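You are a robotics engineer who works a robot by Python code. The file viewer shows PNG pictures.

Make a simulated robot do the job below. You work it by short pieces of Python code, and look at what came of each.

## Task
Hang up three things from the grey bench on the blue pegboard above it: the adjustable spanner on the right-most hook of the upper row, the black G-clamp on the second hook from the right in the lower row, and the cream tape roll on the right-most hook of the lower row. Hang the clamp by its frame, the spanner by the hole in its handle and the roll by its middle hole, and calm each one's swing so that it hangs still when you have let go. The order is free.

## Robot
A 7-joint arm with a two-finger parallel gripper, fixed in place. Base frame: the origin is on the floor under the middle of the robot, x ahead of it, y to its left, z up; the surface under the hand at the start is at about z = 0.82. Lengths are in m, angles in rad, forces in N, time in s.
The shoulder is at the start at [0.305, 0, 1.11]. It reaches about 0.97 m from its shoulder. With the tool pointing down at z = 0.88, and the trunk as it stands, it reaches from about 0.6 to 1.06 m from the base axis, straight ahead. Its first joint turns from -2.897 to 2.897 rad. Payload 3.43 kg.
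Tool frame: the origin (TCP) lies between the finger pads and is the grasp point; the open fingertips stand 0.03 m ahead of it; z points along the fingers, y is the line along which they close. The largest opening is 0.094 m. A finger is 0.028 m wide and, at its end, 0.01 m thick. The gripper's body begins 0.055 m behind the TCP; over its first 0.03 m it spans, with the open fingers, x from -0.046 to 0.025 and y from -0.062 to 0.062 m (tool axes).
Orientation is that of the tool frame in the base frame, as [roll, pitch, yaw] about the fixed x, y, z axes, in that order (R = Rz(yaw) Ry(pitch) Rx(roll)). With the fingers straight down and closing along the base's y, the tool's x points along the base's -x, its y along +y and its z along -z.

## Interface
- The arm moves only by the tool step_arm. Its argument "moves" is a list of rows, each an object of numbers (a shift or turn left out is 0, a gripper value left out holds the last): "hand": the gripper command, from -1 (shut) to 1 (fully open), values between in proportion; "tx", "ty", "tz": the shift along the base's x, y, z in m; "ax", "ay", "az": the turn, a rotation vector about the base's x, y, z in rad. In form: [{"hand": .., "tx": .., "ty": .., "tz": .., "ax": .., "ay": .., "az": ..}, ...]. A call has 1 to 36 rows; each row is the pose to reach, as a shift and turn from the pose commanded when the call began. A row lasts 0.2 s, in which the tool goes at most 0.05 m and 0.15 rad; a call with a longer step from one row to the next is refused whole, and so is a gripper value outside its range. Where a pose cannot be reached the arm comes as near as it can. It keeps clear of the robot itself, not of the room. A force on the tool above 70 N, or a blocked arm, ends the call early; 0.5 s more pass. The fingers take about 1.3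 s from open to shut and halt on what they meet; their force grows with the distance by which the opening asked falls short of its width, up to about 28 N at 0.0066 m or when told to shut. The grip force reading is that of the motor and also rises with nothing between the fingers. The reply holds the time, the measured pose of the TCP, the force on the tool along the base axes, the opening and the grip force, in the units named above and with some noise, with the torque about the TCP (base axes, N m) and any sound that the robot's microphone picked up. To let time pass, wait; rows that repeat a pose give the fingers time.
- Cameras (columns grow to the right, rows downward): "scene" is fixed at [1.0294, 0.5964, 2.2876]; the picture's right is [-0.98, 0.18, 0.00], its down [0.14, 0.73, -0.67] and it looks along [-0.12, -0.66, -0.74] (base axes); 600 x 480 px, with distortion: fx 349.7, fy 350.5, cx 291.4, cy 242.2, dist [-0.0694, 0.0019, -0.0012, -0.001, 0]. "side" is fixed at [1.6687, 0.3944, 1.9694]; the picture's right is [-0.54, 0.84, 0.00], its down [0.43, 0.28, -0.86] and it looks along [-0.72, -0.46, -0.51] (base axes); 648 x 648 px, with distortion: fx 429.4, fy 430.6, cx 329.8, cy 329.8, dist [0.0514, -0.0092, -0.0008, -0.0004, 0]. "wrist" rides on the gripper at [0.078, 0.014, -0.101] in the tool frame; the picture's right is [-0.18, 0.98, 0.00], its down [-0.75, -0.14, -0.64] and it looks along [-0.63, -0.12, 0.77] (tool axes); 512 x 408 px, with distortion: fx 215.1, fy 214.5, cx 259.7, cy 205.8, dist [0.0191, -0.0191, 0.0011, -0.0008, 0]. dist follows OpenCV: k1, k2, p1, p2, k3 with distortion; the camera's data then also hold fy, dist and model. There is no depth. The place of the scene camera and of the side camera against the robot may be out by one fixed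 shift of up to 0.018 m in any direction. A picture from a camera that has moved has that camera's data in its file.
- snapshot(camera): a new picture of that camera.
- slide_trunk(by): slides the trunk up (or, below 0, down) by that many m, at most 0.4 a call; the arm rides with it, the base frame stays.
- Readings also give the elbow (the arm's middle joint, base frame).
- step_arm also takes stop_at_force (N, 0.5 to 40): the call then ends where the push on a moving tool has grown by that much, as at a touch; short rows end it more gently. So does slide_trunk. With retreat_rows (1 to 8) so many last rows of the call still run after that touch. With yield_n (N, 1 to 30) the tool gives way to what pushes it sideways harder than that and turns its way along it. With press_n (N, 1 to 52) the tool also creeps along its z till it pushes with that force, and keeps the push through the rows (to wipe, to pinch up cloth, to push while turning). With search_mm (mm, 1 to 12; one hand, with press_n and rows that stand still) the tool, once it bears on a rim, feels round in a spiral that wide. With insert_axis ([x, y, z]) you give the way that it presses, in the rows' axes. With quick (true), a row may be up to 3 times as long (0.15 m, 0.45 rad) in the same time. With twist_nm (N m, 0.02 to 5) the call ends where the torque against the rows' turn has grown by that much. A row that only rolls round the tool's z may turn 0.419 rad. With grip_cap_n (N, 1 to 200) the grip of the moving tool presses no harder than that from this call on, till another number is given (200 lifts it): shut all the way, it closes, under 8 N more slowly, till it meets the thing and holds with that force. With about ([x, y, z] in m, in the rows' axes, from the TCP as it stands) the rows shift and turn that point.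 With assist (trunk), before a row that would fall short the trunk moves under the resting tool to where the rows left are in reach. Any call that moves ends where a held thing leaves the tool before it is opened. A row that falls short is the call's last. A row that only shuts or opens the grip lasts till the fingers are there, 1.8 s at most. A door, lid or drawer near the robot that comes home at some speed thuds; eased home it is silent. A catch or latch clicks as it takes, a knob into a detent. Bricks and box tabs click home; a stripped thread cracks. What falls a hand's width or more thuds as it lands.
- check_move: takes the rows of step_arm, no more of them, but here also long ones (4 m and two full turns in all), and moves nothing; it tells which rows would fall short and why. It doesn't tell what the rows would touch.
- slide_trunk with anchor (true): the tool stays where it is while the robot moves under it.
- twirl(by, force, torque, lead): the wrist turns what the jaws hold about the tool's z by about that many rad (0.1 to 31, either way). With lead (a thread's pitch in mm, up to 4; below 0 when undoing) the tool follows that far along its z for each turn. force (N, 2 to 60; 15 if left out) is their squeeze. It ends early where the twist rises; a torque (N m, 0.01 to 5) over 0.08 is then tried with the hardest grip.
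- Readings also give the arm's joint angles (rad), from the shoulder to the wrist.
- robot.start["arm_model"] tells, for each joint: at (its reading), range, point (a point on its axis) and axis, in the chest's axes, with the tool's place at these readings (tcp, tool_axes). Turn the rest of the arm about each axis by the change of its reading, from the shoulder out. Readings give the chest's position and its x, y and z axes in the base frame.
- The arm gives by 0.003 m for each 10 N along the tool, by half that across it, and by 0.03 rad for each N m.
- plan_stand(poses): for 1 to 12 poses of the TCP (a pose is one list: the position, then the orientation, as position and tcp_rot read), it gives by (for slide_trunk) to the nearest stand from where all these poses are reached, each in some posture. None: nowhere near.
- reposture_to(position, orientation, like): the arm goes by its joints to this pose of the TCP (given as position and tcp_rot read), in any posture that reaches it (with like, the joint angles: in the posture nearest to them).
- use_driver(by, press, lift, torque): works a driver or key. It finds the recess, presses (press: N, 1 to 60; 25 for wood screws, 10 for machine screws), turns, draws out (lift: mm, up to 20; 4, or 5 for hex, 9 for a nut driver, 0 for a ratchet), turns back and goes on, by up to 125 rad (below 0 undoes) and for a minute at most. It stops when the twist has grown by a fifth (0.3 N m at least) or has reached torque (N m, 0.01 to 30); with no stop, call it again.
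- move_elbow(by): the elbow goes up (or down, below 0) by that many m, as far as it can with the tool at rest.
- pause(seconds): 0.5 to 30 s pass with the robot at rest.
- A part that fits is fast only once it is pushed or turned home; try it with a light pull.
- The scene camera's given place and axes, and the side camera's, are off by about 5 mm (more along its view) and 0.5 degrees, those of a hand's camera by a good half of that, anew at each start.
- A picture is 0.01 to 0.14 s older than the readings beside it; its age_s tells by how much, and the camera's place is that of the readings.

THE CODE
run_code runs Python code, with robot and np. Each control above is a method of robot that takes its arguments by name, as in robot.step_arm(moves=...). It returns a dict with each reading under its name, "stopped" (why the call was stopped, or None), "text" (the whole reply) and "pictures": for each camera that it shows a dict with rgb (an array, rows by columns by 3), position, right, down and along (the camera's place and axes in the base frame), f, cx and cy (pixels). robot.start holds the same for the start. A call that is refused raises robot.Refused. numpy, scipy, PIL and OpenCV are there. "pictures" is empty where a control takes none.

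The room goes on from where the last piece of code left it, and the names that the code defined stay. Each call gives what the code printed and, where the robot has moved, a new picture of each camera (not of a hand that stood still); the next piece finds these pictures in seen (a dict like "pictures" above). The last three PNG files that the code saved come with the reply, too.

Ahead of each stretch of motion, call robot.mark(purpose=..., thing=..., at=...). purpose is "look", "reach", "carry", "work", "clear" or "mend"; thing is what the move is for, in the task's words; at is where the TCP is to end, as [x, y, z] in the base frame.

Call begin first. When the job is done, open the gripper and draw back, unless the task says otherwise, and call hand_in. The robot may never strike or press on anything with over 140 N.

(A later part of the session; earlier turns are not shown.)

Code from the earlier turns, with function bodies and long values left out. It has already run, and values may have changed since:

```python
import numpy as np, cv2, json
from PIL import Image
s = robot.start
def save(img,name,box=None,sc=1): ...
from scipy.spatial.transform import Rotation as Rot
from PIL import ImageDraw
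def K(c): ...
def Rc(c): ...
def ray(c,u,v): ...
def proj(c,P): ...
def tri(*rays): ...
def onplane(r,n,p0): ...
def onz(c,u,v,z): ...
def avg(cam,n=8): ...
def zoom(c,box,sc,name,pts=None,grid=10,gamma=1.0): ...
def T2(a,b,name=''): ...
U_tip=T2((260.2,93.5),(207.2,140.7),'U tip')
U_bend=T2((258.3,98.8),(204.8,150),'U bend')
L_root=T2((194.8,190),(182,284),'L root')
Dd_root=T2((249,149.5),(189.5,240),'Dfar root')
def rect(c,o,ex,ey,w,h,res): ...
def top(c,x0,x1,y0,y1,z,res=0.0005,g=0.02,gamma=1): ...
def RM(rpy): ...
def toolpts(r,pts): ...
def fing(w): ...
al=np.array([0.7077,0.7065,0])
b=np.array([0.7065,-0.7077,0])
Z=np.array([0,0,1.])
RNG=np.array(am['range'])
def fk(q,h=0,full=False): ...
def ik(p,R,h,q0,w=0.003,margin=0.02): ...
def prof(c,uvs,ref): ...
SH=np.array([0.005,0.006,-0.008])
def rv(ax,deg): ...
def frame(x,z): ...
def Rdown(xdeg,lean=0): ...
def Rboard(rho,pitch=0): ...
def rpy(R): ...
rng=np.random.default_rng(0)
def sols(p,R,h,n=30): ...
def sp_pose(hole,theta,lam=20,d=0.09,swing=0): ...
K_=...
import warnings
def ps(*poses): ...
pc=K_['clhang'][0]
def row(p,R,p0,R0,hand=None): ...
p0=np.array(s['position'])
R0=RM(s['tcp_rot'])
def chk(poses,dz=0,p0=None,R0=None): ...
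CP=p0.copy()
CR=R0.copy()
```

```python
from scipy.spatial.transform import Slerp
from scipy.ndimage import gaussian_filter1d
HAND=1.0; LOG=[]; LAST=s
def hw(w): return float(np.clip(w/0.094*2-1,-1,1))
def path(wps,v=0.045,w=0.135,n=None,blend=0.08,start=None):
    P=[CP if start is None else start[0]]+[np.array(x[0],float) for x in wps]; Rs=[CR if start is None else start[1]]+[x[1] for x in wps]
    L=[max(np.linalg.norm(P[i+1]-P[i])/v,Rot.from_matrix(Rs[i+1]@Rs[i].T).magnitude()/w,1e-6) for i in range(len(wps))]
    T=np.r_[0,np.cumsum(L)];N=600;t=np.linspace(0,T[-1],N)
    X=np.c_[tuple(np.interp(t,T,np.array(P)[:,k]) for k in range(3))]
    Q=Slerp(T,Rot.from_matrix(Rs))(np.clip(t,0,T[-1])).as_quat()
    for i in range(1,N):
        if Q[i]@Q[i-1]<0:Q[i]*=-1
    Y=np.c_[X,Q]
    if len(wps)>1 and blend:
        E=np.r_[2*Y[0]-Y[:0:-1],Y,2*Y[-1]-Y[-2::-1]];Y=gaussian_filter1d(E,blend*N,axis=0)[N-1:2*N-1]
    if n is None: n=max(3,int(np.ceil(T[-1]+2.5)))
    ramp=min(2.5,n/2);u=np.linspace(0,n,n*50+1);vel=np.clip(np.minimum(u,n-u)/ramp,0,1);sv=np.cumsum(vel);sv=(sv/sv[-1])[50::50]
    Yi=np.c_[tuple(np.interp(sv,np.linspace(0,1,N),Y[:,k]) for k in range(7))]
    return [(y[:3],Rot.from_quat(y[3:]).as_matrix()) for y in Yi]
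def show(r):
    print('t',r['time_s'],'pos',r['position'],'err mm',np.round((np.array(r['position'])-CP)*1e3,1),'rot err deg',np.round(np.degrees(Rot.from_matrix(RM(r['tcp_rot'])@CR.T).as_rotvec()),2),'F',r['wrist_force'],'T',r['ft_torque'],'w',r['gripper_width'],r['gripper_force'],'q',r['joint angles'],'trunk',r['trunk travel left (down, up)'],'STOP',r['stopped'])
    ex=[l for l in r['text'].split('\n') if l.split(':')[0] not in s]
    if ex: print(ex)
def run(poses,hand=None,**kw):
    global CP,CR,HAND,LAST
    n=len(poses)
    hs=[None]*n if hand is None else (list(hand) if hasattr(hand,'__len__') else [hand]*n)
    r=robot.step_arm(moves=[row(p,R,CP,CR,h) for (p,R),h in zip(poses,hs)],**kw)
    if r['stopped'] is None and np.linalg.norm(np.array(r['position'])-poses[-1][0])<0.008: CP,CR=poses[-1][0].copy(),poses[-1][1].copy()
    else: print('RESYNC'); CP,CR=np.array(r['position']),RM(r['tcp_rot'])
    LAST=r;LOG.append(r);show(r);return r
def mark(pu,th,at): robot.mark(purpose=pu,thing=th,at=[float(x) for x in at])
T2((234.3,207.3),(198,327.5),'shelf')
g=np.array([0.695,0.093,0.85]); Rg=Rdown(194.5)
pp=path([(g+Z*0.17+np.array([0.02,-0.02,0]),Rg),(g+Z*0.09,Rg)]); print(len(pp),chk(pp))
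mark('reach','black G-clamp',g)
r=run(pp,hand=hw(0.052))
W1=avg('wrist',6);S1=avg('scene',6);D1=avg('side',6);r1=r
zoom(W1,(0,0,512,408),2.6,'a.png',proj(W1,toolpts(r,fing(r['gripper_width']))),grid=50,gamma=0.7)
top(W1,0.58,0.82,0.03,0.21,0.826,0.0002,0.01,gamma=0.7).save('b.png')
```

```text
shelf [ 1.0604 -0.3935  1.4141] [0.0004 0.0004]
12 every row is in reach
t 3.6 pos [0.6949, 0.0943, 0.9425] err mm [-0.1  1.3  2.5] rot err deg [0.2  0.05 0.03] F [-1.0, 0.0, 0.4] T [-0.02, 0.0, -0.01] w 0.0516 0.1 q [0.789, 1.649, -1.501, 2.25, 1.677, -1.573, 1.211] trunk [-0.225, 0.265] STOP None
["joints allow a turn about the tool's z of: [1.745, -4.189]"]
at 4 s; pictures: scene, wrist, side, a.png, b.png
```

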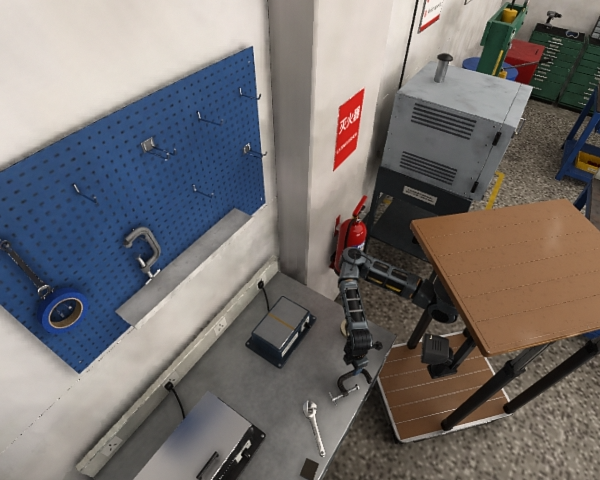

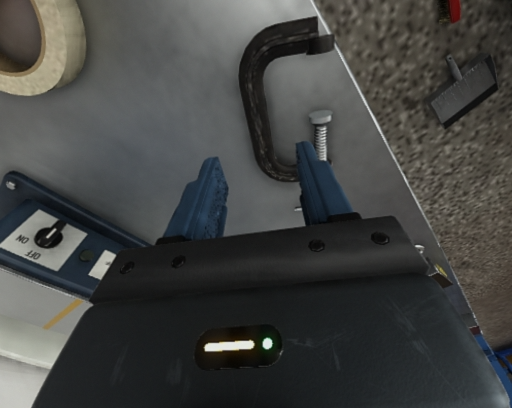

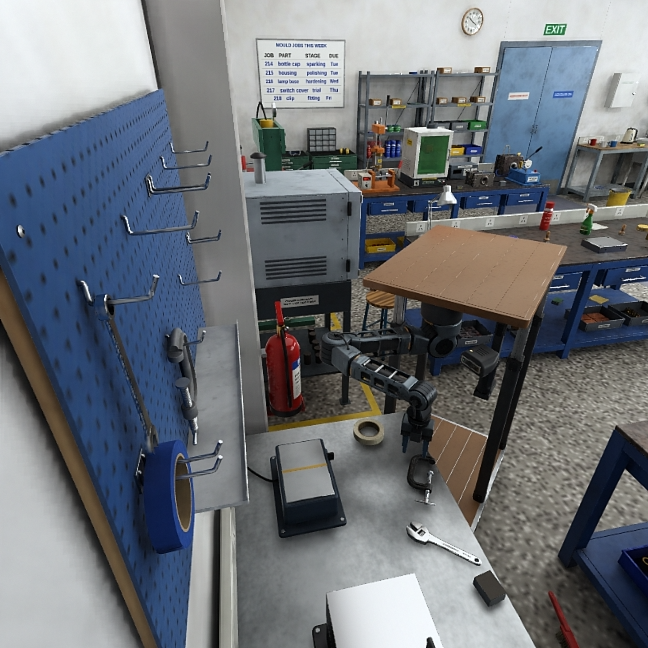

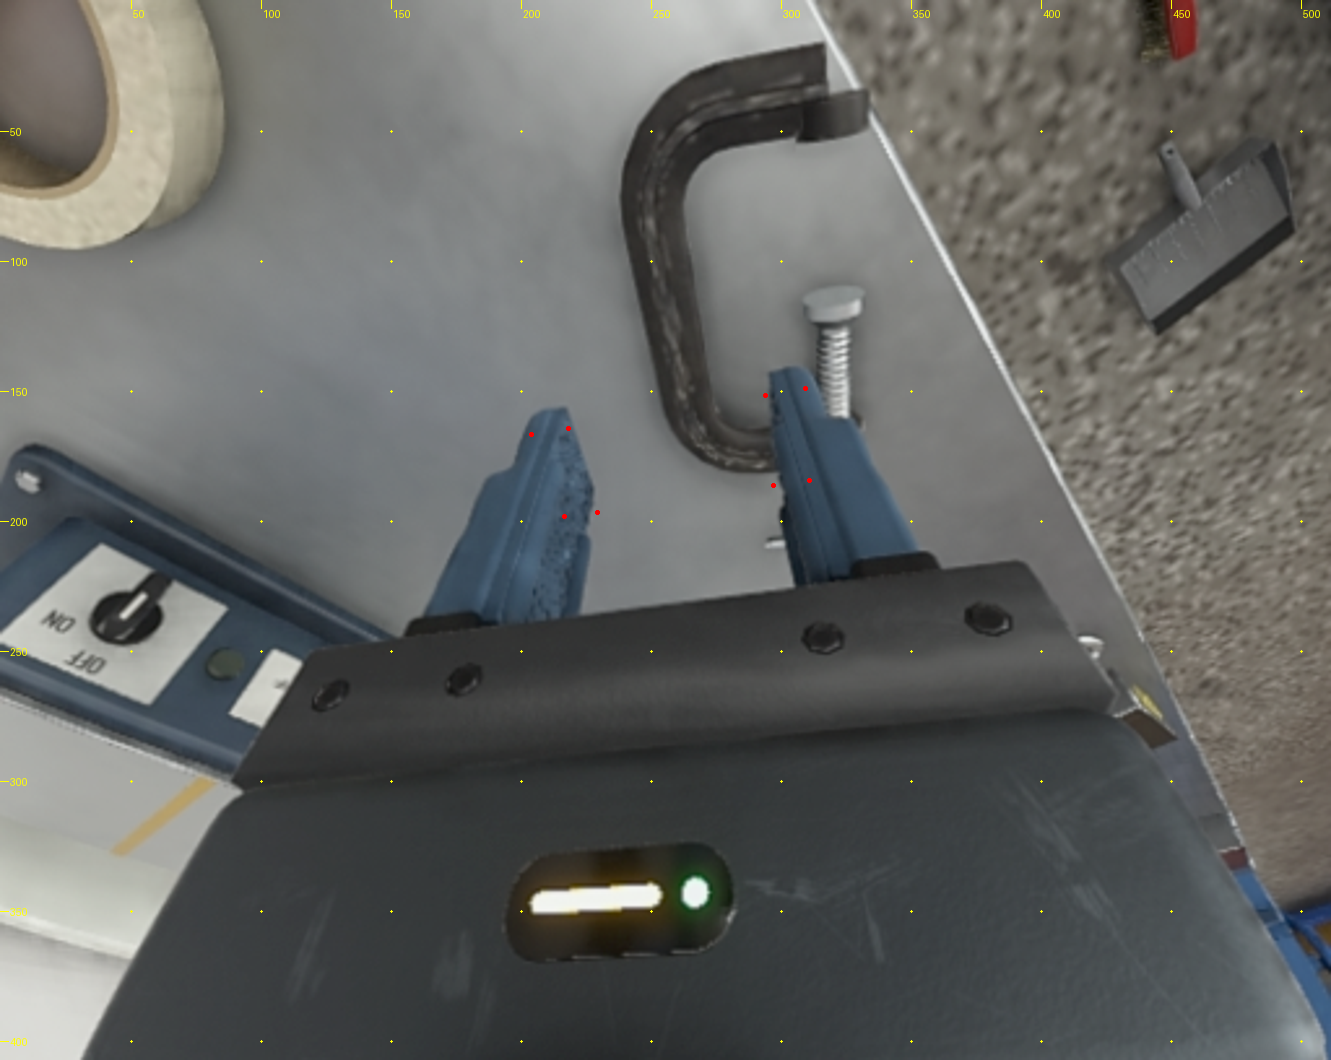

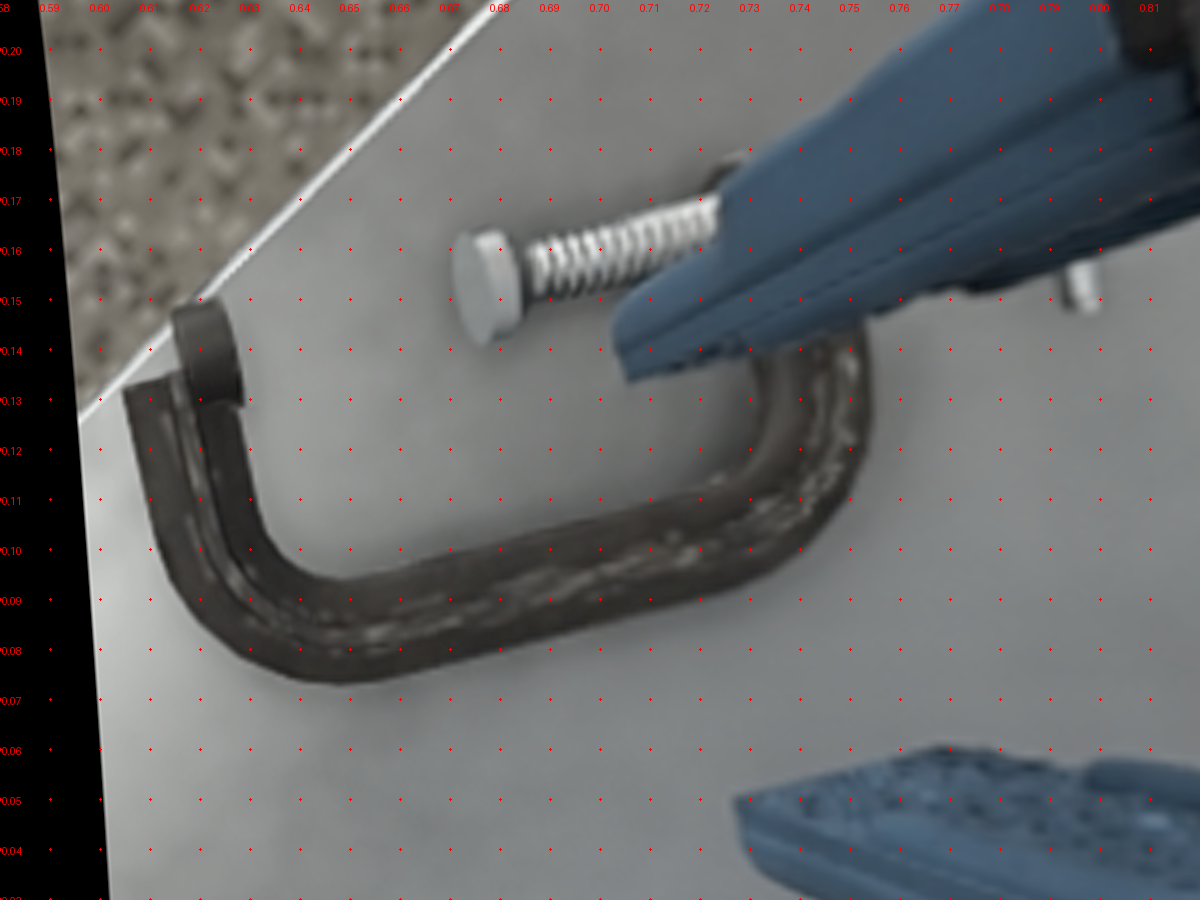

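```python
for rr in (s,r1):
    c=rr['pictures']['wrist'];R=RM(rr['tcp_rot']); print(R.T@(c['position']-np.array(rr['position'])), (R.T@Rc(c).T).T.ravel(), c['position'])
for i in range(4):
    x=robot.snapshot(camera='wrist'); c=x['pictures']['wrist']; print(c['position'],c['along'],list(x.keys()))
zoom(D1,(385,400,455,515),11,'a.png',proj(D1,toolpts(r1,fing(0.0516))-Z*0.002),gamma=0.6)
zoom(S1,(325,325,390,410),14,'b.png',proj(S1,toolpts(r1,fing(0.0516))-Z*0.002),gamma=0.6)
```

```text
[ 0.0789  0.0162 -0.1007] [-0.1843  0.9828 -0.0013 -0.7527 -0.142  -0.6429 -0.6321 -0.1175  0.766 ] [ 0.8726 -0.1126  1.2628]
Traceback (most recent call last):
  File "code12", line 3, in <module>
    c=rr['pictures']['wrist'];R=RM(rr['tcp_rot']); print(R.T@(c['position']-np.array(rr['position'])), (R.T@Rc(c).T).T.ravel(), c['position'])
      ~~~~~~~~~~~~~~^^^^^^^^^
KeyError: 'wrist'
at 4 s; pictures: none, as the robot has not moved
```

```python
print(r1['pictures'].keys())
for i in range(4):
    x=robot.snapshot(camera='wrist'); c=x['pictures']['wrist'];R=RM(r1['tcp_rot']); print(c['position'],R.T@(c['position']-np.array(r1['position'])),R.T@(c['position']-CP), (R.T@Rc(c).T).T.ravel(),list(x.keys()))
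zoom(D1,(385,400,455,515),11,'a.png',proj(D1,toolpts(r1,fing(0.0516))),gamma=0.6)
zoom(S1,(325,325,390,410),14,'b.png',proj(S1,toolpts(r1,fing(0.0516))),gamma=0.6)
```

```text
dict_keys([])
[0.6139 0.089  1.0433] [ 0.0797  0.0156 -0.1007] [ 0.0795  0.0168 -0.1032] [-0.1849  0.9828  0.0012 -0.7547 -0.1412 -0.6406 -0.6294 -0.1193  0.7679] ['stopped', 'text', 'taken', 'pictures']
[0.6139 0.089  1.0433] [ 0.0797  0.0156 -0.1007] [ 0.0795  0.0168 -0.1032] [-0.1849  0.9828  0.0012 -0.7547 -0.1412 -0.6406 -0.6294 -0.1193  0.7679] ['stopped', 'text', 'taken', 'pictures']
[0.6139 0.089  1.0433] [ 0.0797  0.0156 -0.1007] [ 0.0795  0.0168 -0.1032] [-0.1849  0.9828  0.0012 -0.7547 -0.1412 -0.6406 -0.6294 -0.1193  0.7679] ['stopped', 'text', 'taken', 'pictures']
[0.6139 0.089  1.0433] [ 0.0797  0.0156 -0.1007] [ 0.0795  0.0168 -0.1032] [-0.1849  0.9828  0.0012 -0.7547 -0.1412 -0.6406 -0.6294 -0.1193  0.7679] ['stopped', 'text', 'taken', 'pictures']
at 4 s; pictures: a.png, b.png
```

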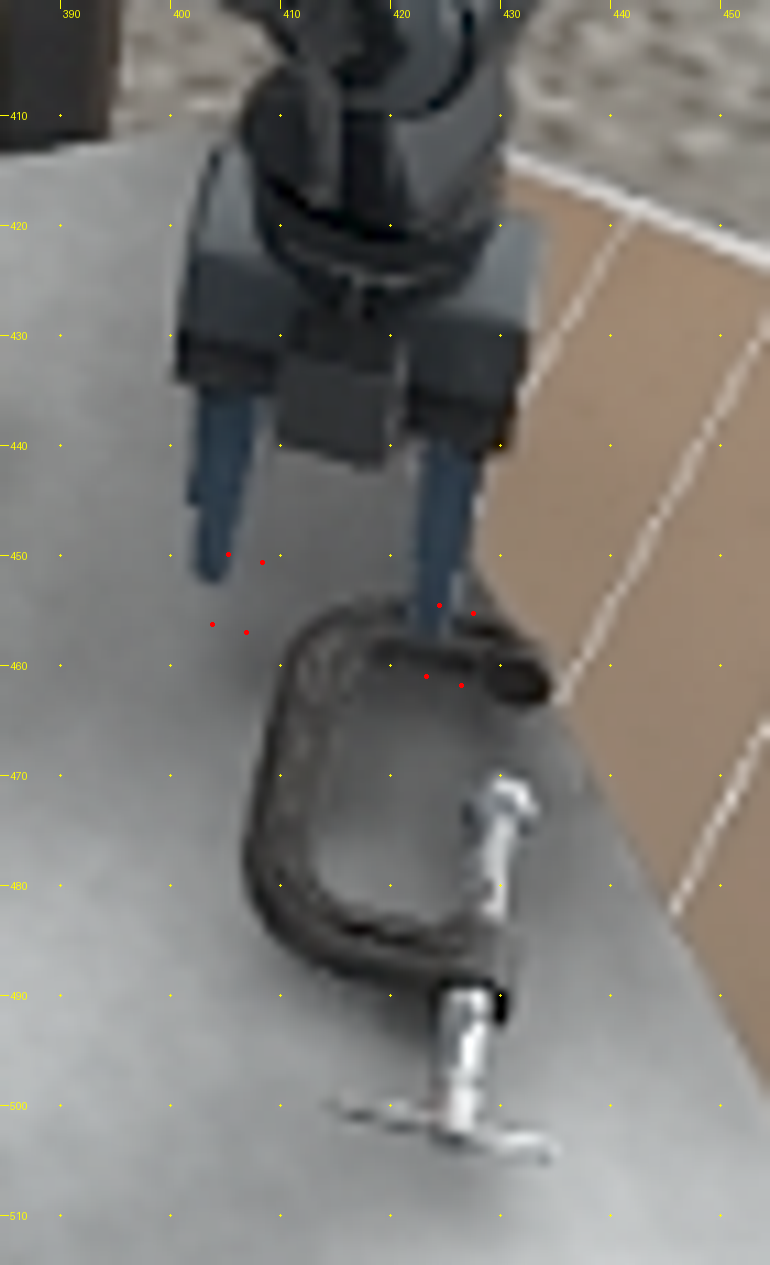

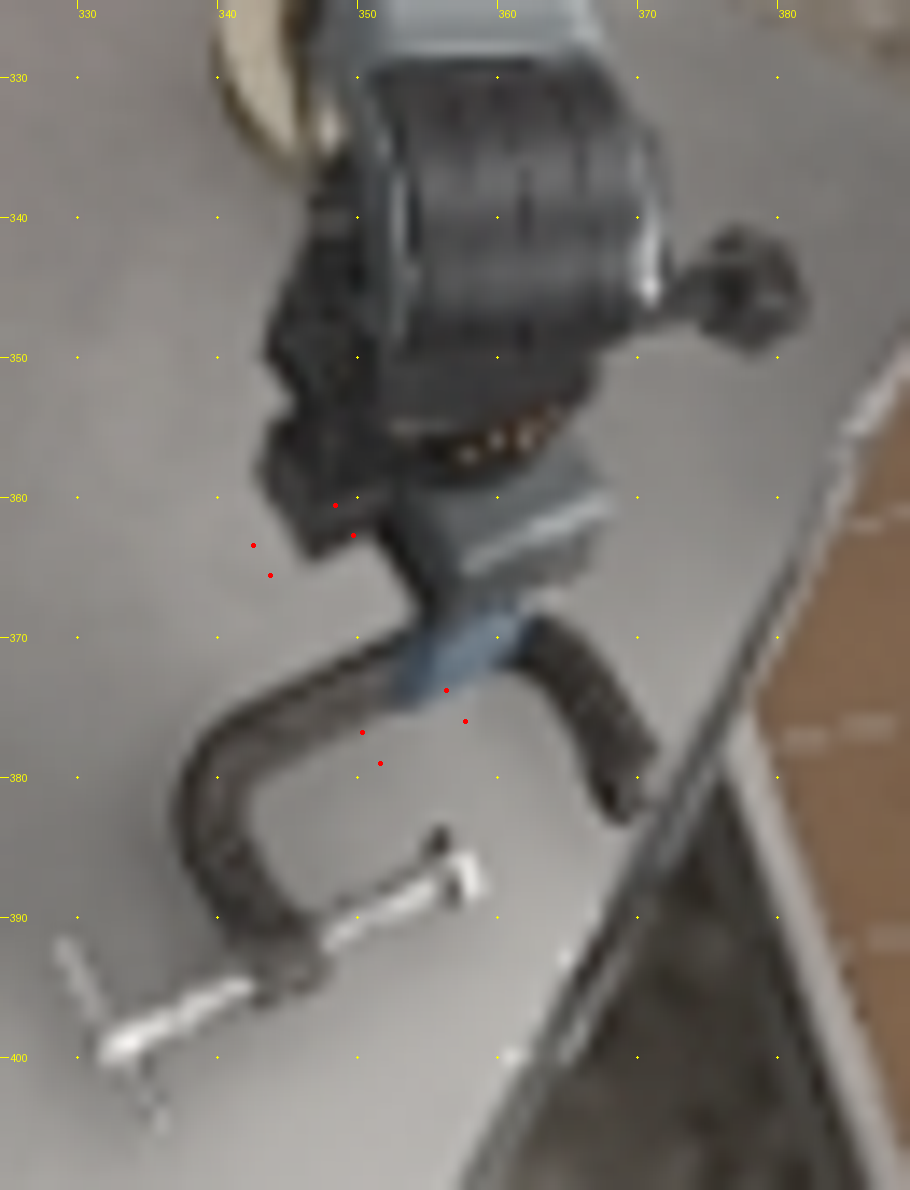

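```python
g=np.array([0.695,0.094,0.846]); Rg=Rdown(195)
r=run(path([(g+Z*0.014,Rg)],v=0.03))
W2=avg('wrist',6);r2=r
zoom(W2,(0,0,512,408),2.6,'a.png',grid=50,gamma=0.7)
ims=[np.array(top(c,0.58,0.76,0.05,0.19,0.825,0.0002,0.01,gamma=0.7)) for c in (W1,W2)]
Image.fromarray(np.vstack(ims)).save('b.png')
print(W2['position'])
```

```text
t 5.3 pos [0.693, 0.0966, 0.8612] err mm [-2.   2.6  1.2] rot err deg [ 0.08 -0.16 -0.07] F [0.1, -0.4, 0.1] T [0.01, -0.01, 0.0] w 0.0516 0.0 q [0.778, 1.541, -1.677, 2.25, 1.478, -1.506, 1.216] trunk [-0.225, 0.265] STOP None
["joints allow a turn about the tool's z of: [1.745, -4.189]"]
[0.6128 0.0908 0.9623]
at 5 s; pictures: scene, wrist, side, a.png, b.png
```

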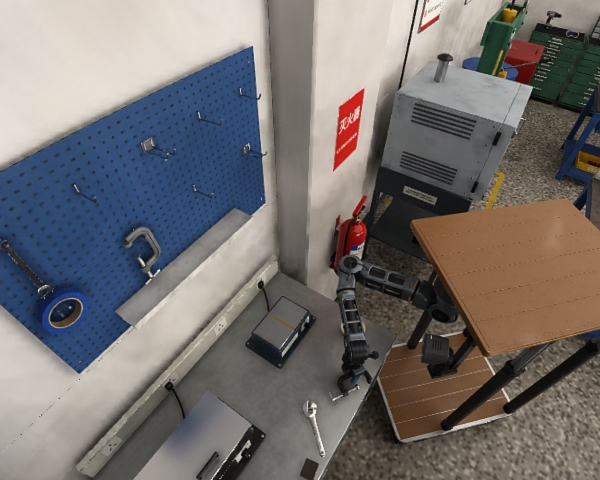

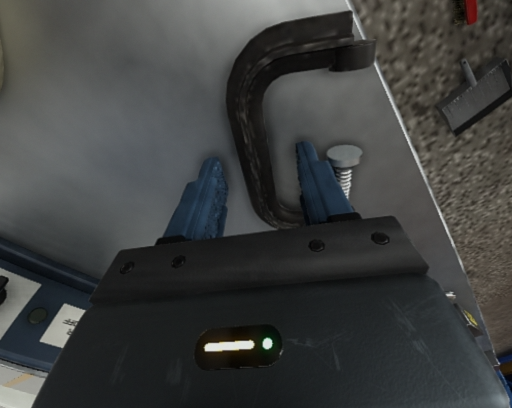

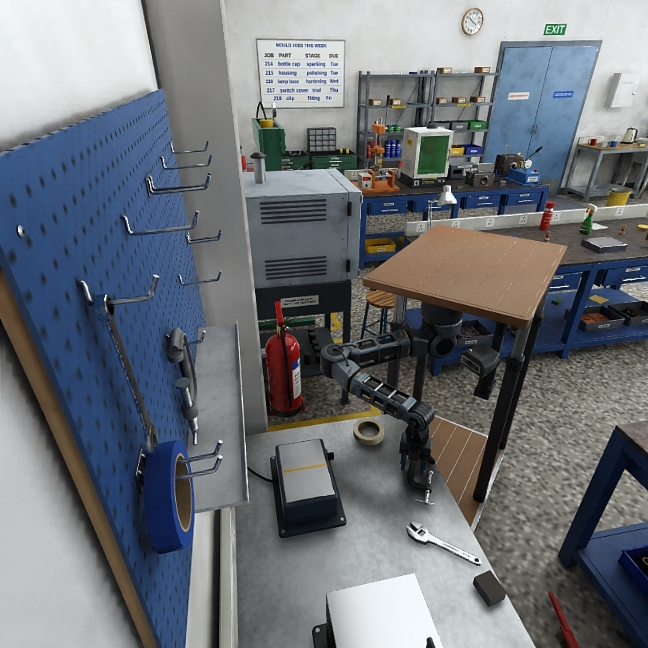

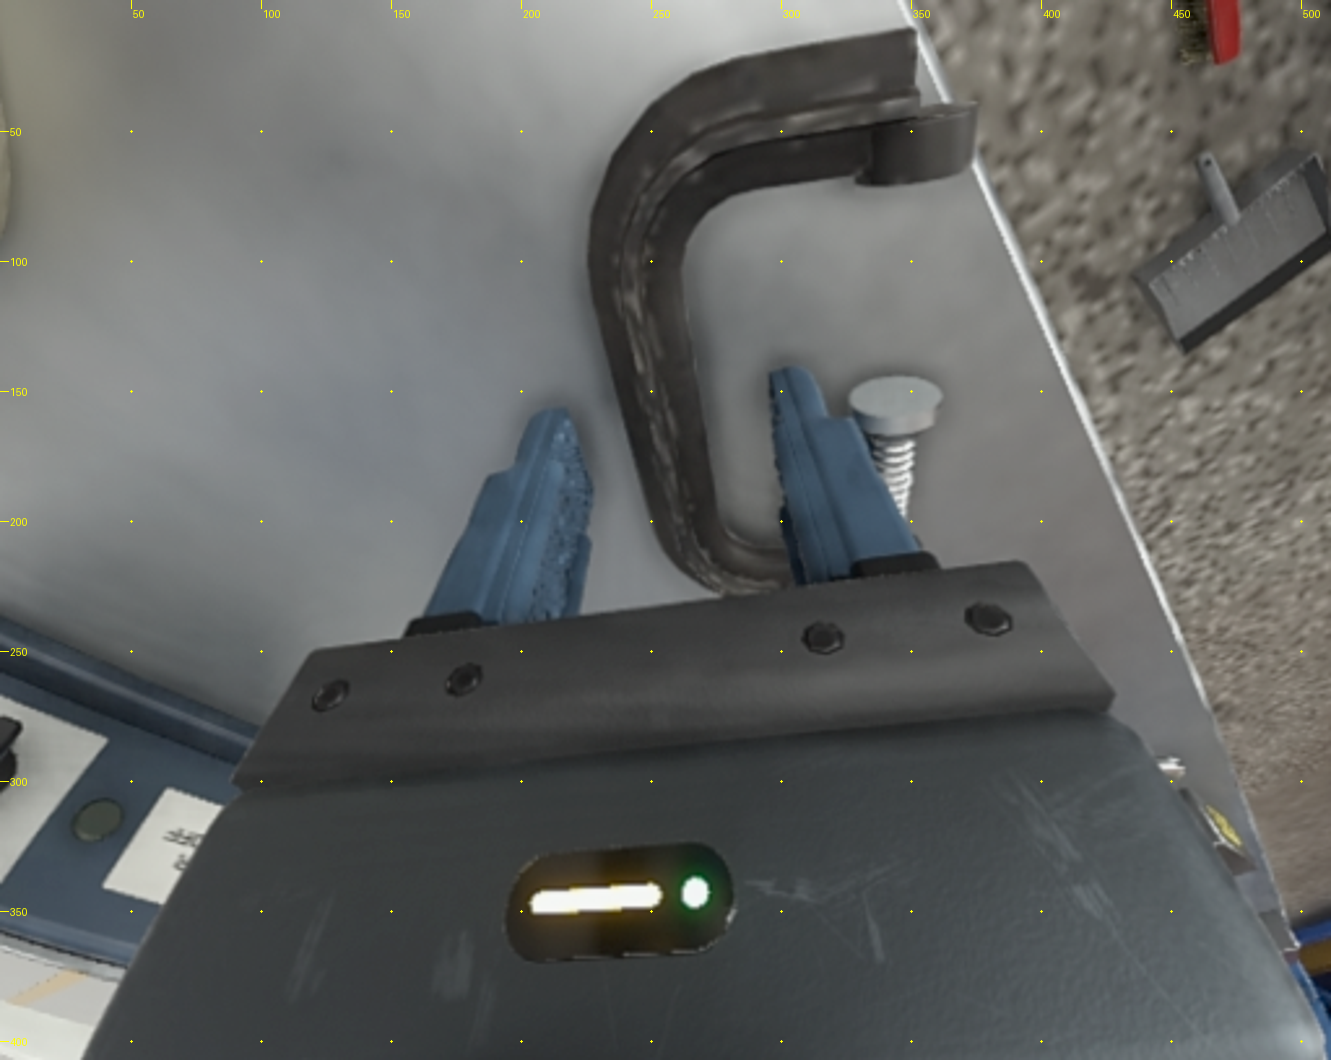

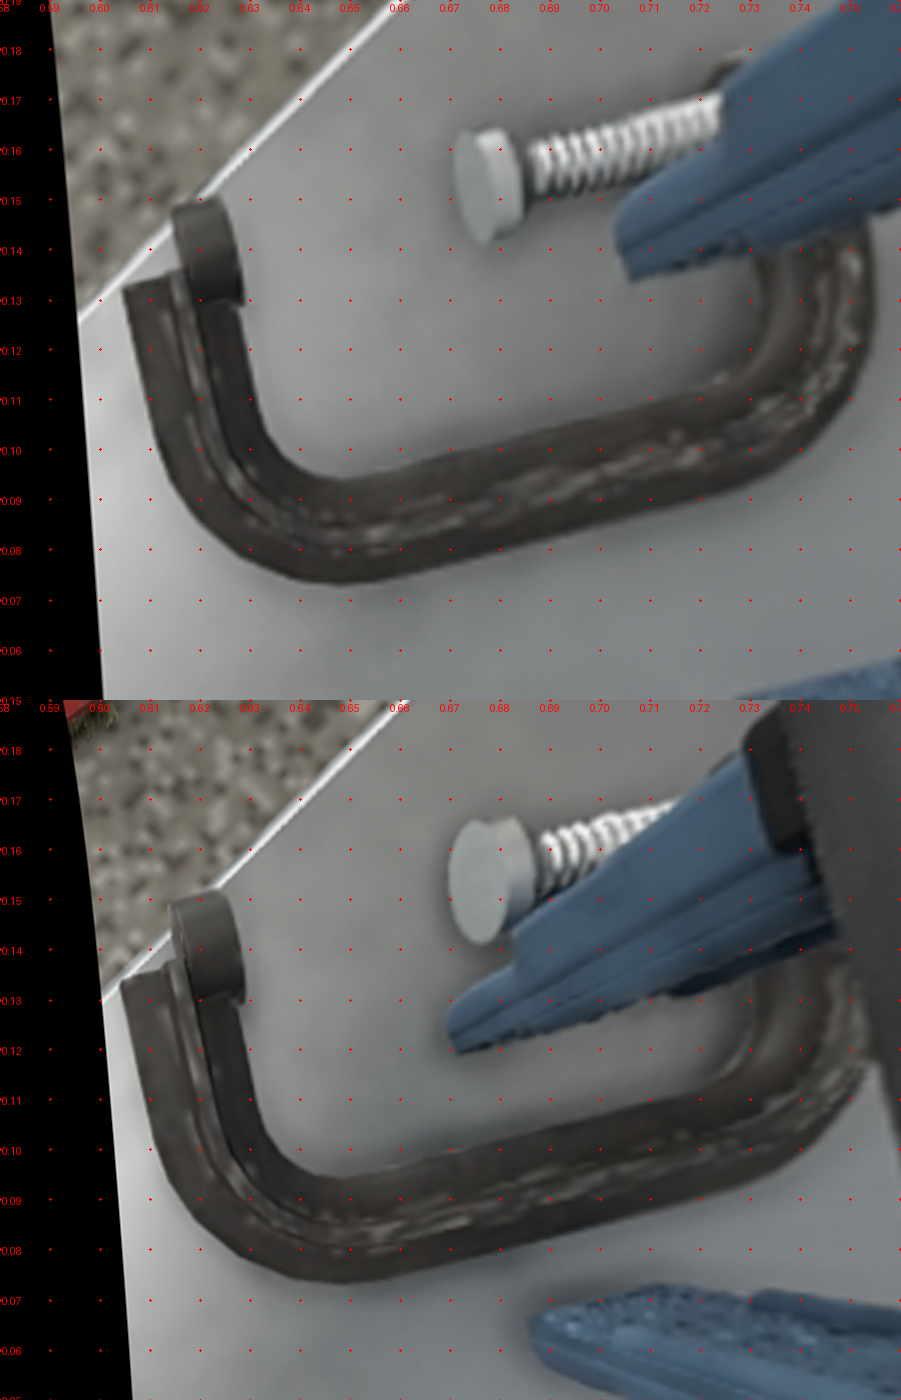

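```python
g=np.array([0.6965,0.0915,0.845])
zs=[0.857,0.854,0.852,0.8505,0.849,0.848,0.847,0.846]
pp=[(np.r_[CP[:2]+(g-CP)[:2]*min(1,(i+1)/3),z],Rg) for i,z in enumerate(zs)]
r=run(pp,stop_at_force=3)
W3=avg('wrist',4);r3=r;print(W3['position'])
```

```text
RESYNC
t 7.5 pos [0.6942, 0.0933, 0.8502] err mm [0. 0. 0.] rot err deg [0. 0. 0.] F [-0.4, 0.3, 0.8] T [0.02, 0.03, 0.01] w 0.0516 0.1 q [0.785, 1.525, -1.698, 2.244, 1.452, -1.499, 1.206] trunk [-0.225, 0.265] STOP stopped in row 8: the force on the tool changed by as much as was asked; the commanded pose now lies on the row's line, as far along as the tool got
["joints allow a turn about the tool's z of: [1.745, -4.189]", "stopped in row 8: the force on the tool changed by as much as was asked; the commanded pose now lies on the row's line, as far along as the tool got"]
[0.614  0.0879 0.9503]
at 7 s; pictures: scene, wrist, side
```

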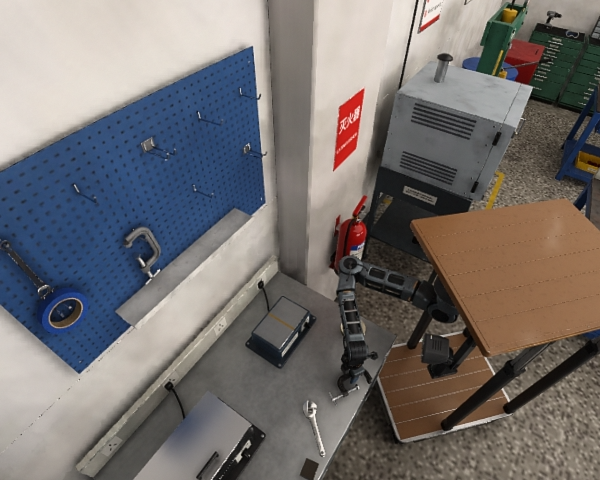

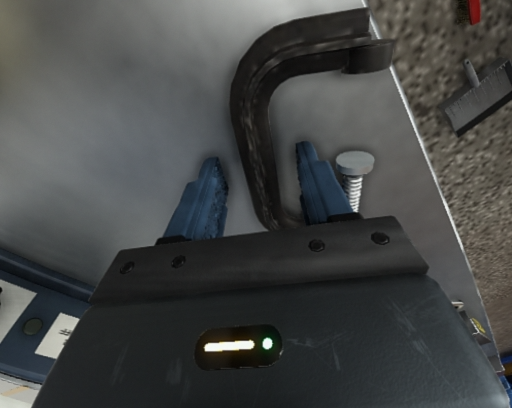

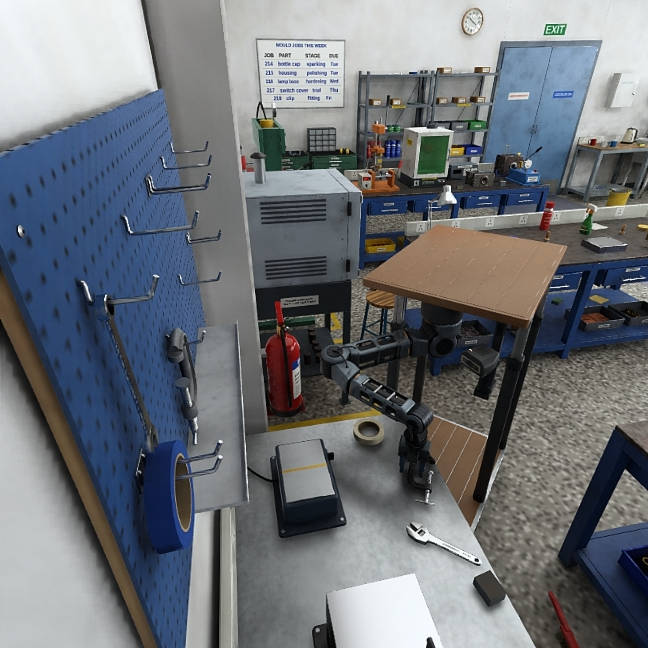

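```python
r=run([(CP+Z*0.001,CR)],hand=hw(0.045))
r=run([(CP,CR)],hand=-1)
W4=avg('wrist',4);r4=r
if 0.012<r['gripper_width']<0.024:
    mark('carry','black G-clamp',pc)
    r=robot.slide_trunk(by=0.264); CP=CP+Z*0.264; LAST=r; show(r)
    W5=avg('wrist',6);S5=avg('scene',6);D5=avg('side',6);r5=r
CT=np.array([0.0785,0.0147,-0.1007])
RCT=np.array([[-0.1846,0.9828,0],[-0.7537,-0.1416,-0.6418],[-0.6308,-0.1184,0.7669]]); u_,_,v_=np.linalg.svd(RCT);RCT=u_@v_
def toolpose(c):
    R=Rc(c).T@RCT; u_,_,v_=np.linalg.svd(R);R=u_@v_; return np.array(c['position'])-R@CT,R
def intool(c):
    d=dict(c);d['position']=CT;d['right'],d['down'],d['along']=RCT;return d
def toolview(c,z,x0=-0.05,x1=0.10,y0=-0.05,y1=0.11,res=0.0002,gamma=0.7,g=0.01):
    img=rect(intool(c),[x1,y0,z],[0,1,0],[-1,0,0],y1-y0,x1-x0,res); img=(255*(img/255.)**gamma).astype(np.uint8)
    im=Image.fromarray(img);d=ImageDraw.Draw(im)
    for y in np.arange(np.ceil(y0/g)*g,y1,g):
        d.text(((y-y0)/res-6,2),'%d'%round(y*1e3),fill='red')
        for x in np.arange(np.ceil(x0/g)*g,x1,g):
            X=(y-y0)/res;Y=(x1-x)/res;d.ellipse([X-1,Y-1,X+1,Y+1],fill='red')
    for x in np.arange(np.ceil(x0/g)*g,x1,g): d.text((2,(x1-x)/res-5),'%d'%round(x*1e3),fill='red')
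    return np.array(im)
Image.fromarray(np.hstack([toolview(W4,0.024),toolview(W5,0.024)])).save('a.png')
```

```text
t 8.2 pos [0.6957, 0.0929, 0.8493] err mm [ 1.5 -0.4 -1.9] rot err deg [ 0.   -0.   -0.11] F [-0.2, -0.7, 0.4] T [0.0, 0.01, -0.01] w 0.0445 0.0 q [0.785, 1.525, -1.696, 2.243, 1.456, -1.499, 1.203] trunk [-0.225, 0.265] STOP None
["joints allow a turn about the tool's z of: [1.745, -4.189]"]
t 9.2 pos [0.6955, 0.0931, 0.8495] err mm [ 1.3 -0.2 -1.7] rot err deg [ 0.03  0.13 -0.11] F [-0.2, 0.3, 1.5] T [0.04, -0.04, 0.02] w 0.0215 28.2 q [0.785, 1.525, -1.695, 2.241, 1.457, -1.501, 1.203] trunk [-0.225, 0.265] STOP None
['mean force: [0.0, 0.1, 0.3]', "joints allow a turn about the tool's z of: [1.745, -4.189]"]
t 11.5 pos [0.6961, 0.0937, 0.9877] err mm [   1.9    0.4 -127.5] rot err deg [0.03 0.13 0.  ] F [0.8, -0.9, 0.0] T [-0.01, -0.03, 0.02] w 0.0001 20.5 q [0.787, 1.531, -1.676, 2.244, 1.473, -1.513, 1.203] trunk [-0.353, 0.137] STOP the held thing left the tool; the commanded pose is now the measured one
at 11 s; pictures: scene, wrist, side, a.png
```

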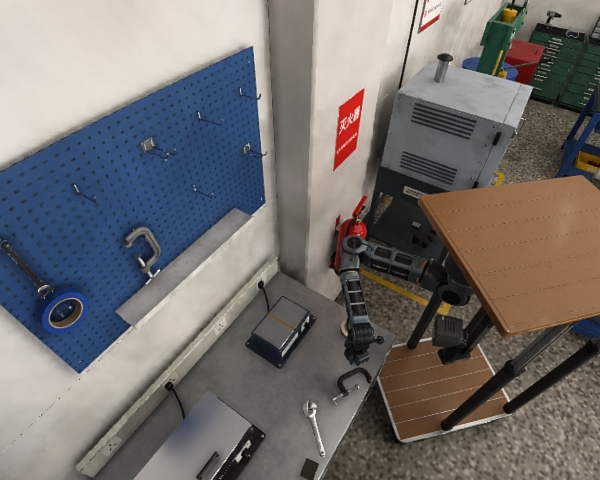

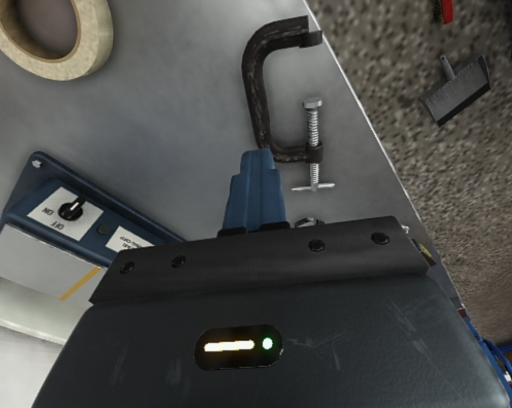

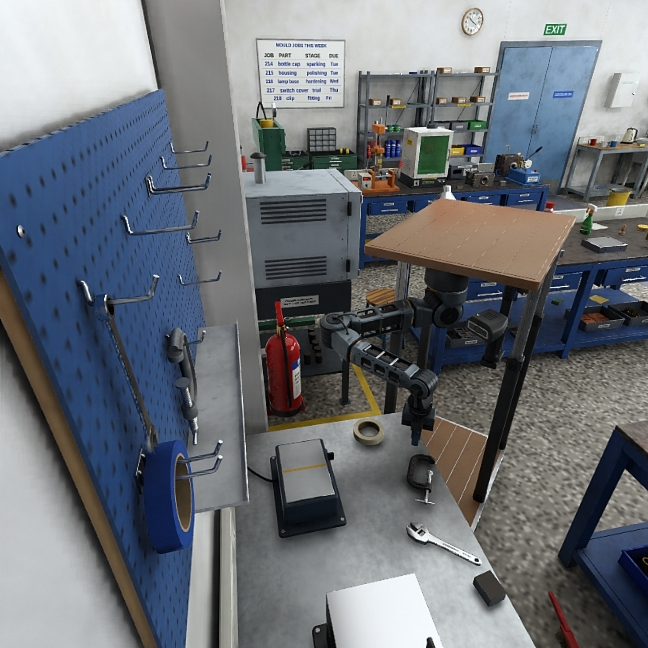

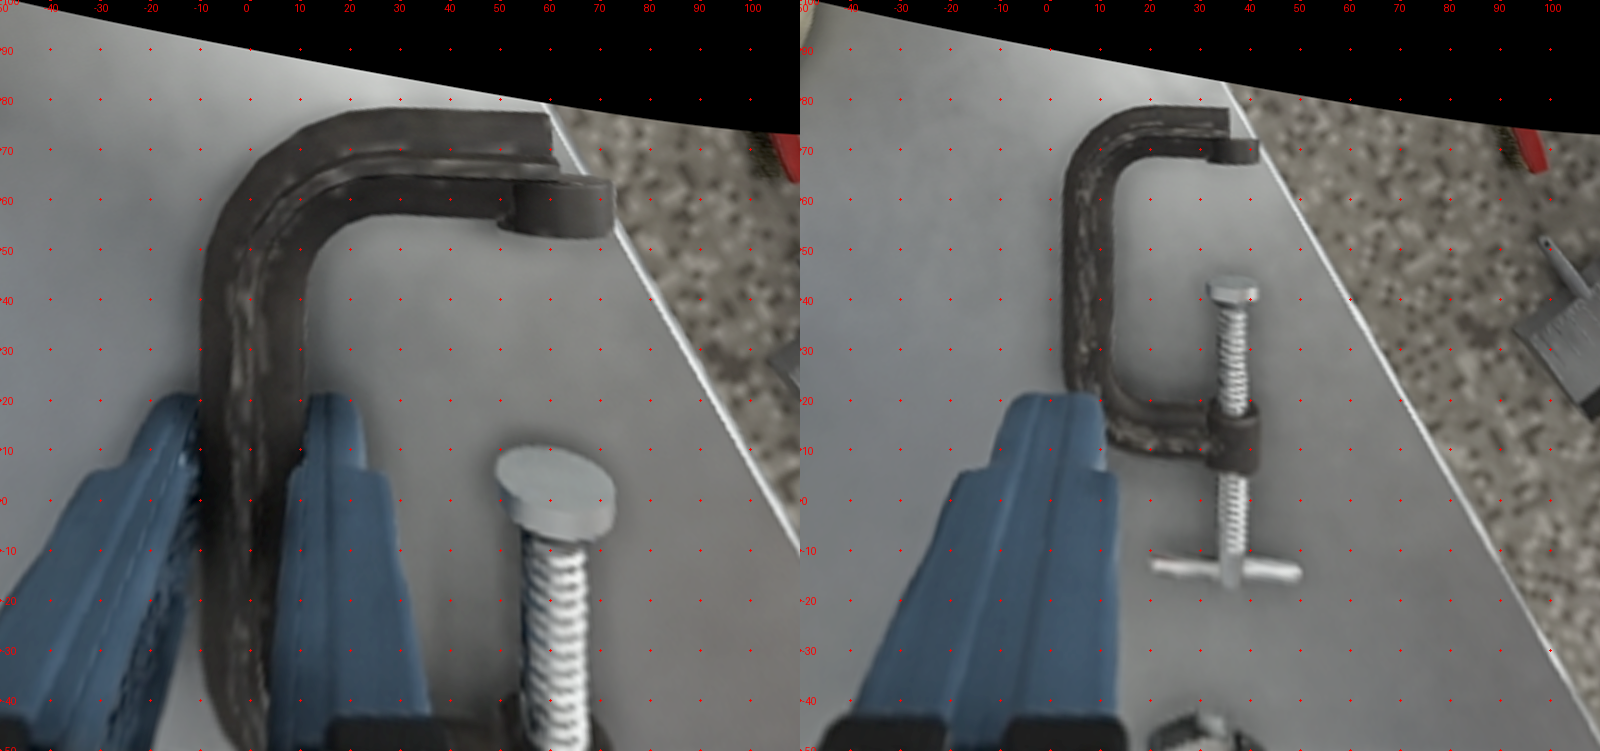

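```python
CTc=np.array([0.0745,0.0135,-0.102]); RCTc=RCT.copy()
def fix(c):
    p,R=toolpose(c);d=dict(c);d['position']=p+R@CTc;d['right'],d['down'],d['along']=RCTc@R.T;return d
def intool(c):
    d=dict(c);d['position']=CTc;d['right'],d['down'],d['along']=RCTc;return d
for W,rr in ((W1,r1),(W2,r2),(W3,r3),(W4,r4),(W5,r5)): print(toolpose(W)[0],rr['position'],rpy(toolpose(W)[1]),rr['tcp_rot'])
CP,CR=toolpose(W5)
def planeview(c,p,R,z,x0,x1,y0,y1,res=0.0002,gamma=0.7,g=0.01):
    img=rect(c,p+R@np.array([x1,y0,z]),R[:,1],-R[:,0],y1-y0,x1-x0,res); img=(255*(img/255.)**gamma).astype(np.uint8)
    im=Image.fromarray(img);d=ImageDraw.Draw(im)
    for y in np.arange(np.ceil(y0/g)*g,y1,g):
        d.text(((y-y0)/res-6,2),'%d'%round(y*1e3),fill='red')
        for x in np.arange(np.ceil(x0/g)*g,x1,g):
            X=(y-y0)/res;Y=(x1-x)/res;d.ellipse([X-1,Y-1,X+1,Y+1],fill='red')
    for x in np.arange(np.ceil(x0/g)*g,x1,g): d.text((2,(x1-x)/res-5),'%d'%round(x*1e3),fill='red')
    return np.array(im)
pg,Rg=toolpose(W4)
Image.fromarray(np.hstack([planeview(fix(W),pg,Rg,0.02,-0.13,0.09,-0.03,0.11) for W in (W3,W5)])).save('a.png')
zoom(W3,(200,0,420,240),5,'b.png',grid=20,gamma=0.5)
```

```text
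[0.6933 0.0947 0.9424] [0.6949, 0.0943, 0.9425] [ 3.1389 -0.0017 -2.8883] [3.138, 0.0, -2.888]
[0.6927 0.0968 0.8618] [0.693, 0.0966, 0.8612] [-3.1399  0.0026 -2.8799] [3.141, 0.003, -2.881]
[0.6939 0.094  0.8498] [0.6942, 0.0933, 0.8502] [-3.1401  0.0027 -2.8796] [3.141, 0.003, -2.881]
[0.6948 0.0927 0.8513] [0.6955, 0.0931, 0.8495] [ 3.1396 -0.0006 -2.8811] [3.14, 0.001, -2.883]
[0.6963 0.093  0.9864] [0.6961, 0.0937, 0.9877] [ 3.1399  0.0014 -2.8796] [3.14, 0.001, -2.881]
at 11 s; pictures: a.png, b.png
```

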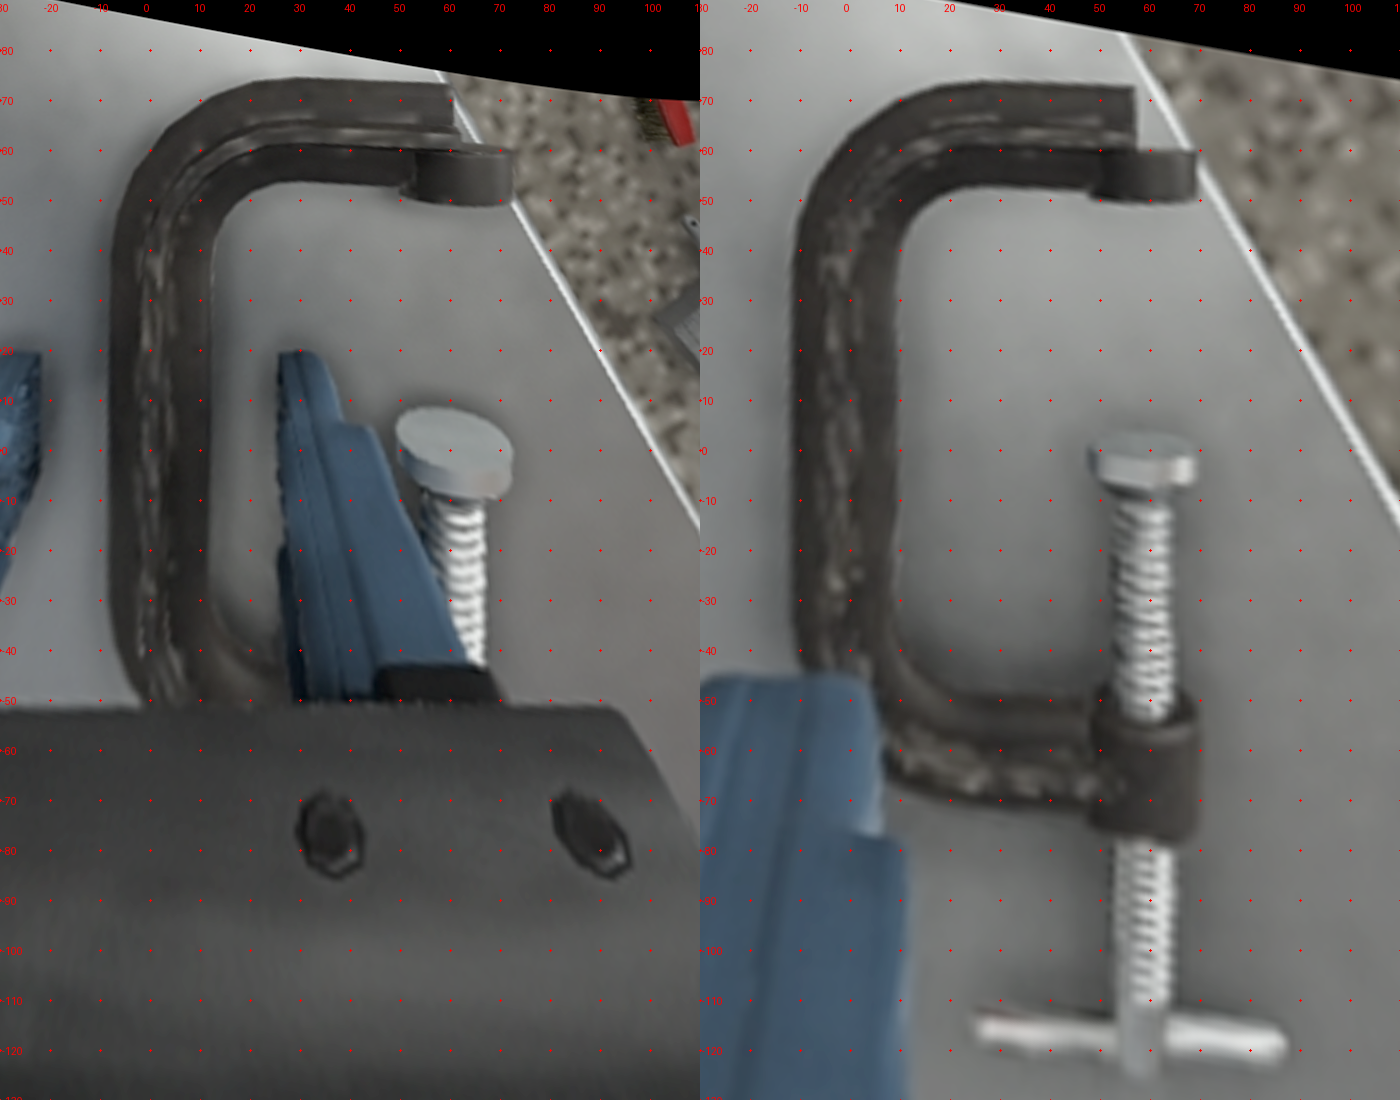

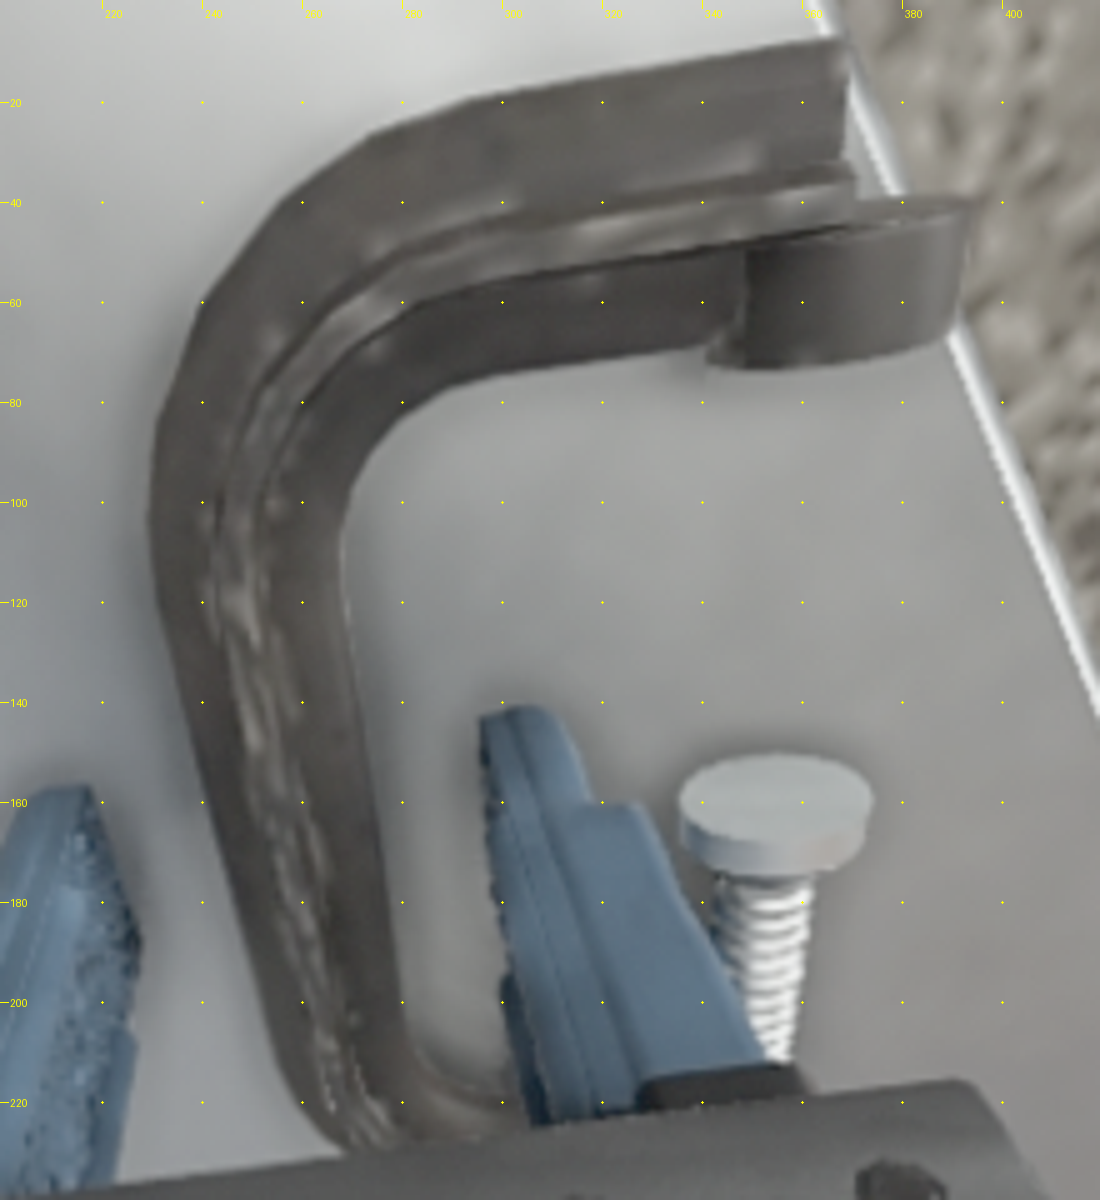

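```python
g=pg+Rg@np.array([-0.023,0.0265,0]); g[2]=0.851; Rg2=Rdown(195)
mark('mend','black G-clamp',g)
pp=path([(g+Z*0.06,Rg2),(g+Z*0.028,Rg2)],n=8)
r=run(pp,hand=1)
W6=avg('wrist',4);r6=r; print(toolpose(W6)[0]-CP)
Image.fromarray(planeview(fix(W6),g,Rg2,0.02,-0.10,0.10,-0.07,0.07)).save('a.png')
```

```text
t 13.4 pos [0.7119, 0.1234, 0.8779] err mm [ 1.7 -0.8 -1.1] rot err deg [-0.17  0.07 -0.07] F [-0.3, 0.3, 0.0] T [-0.02, 0.04, -0.03] w 0.094 0.1 q [0.686, 1.382, -1.864, 2.096, 1.257, -1.419, 1.201] trunk [-0.353, 0.137] STOP None
["joints allow a turn about the tool's z of: [2.094, -4.189]"]
[-0.0008 -0.0004 -0.0006]
at 13 s; pictures: scene, wrist, side, a.png
```

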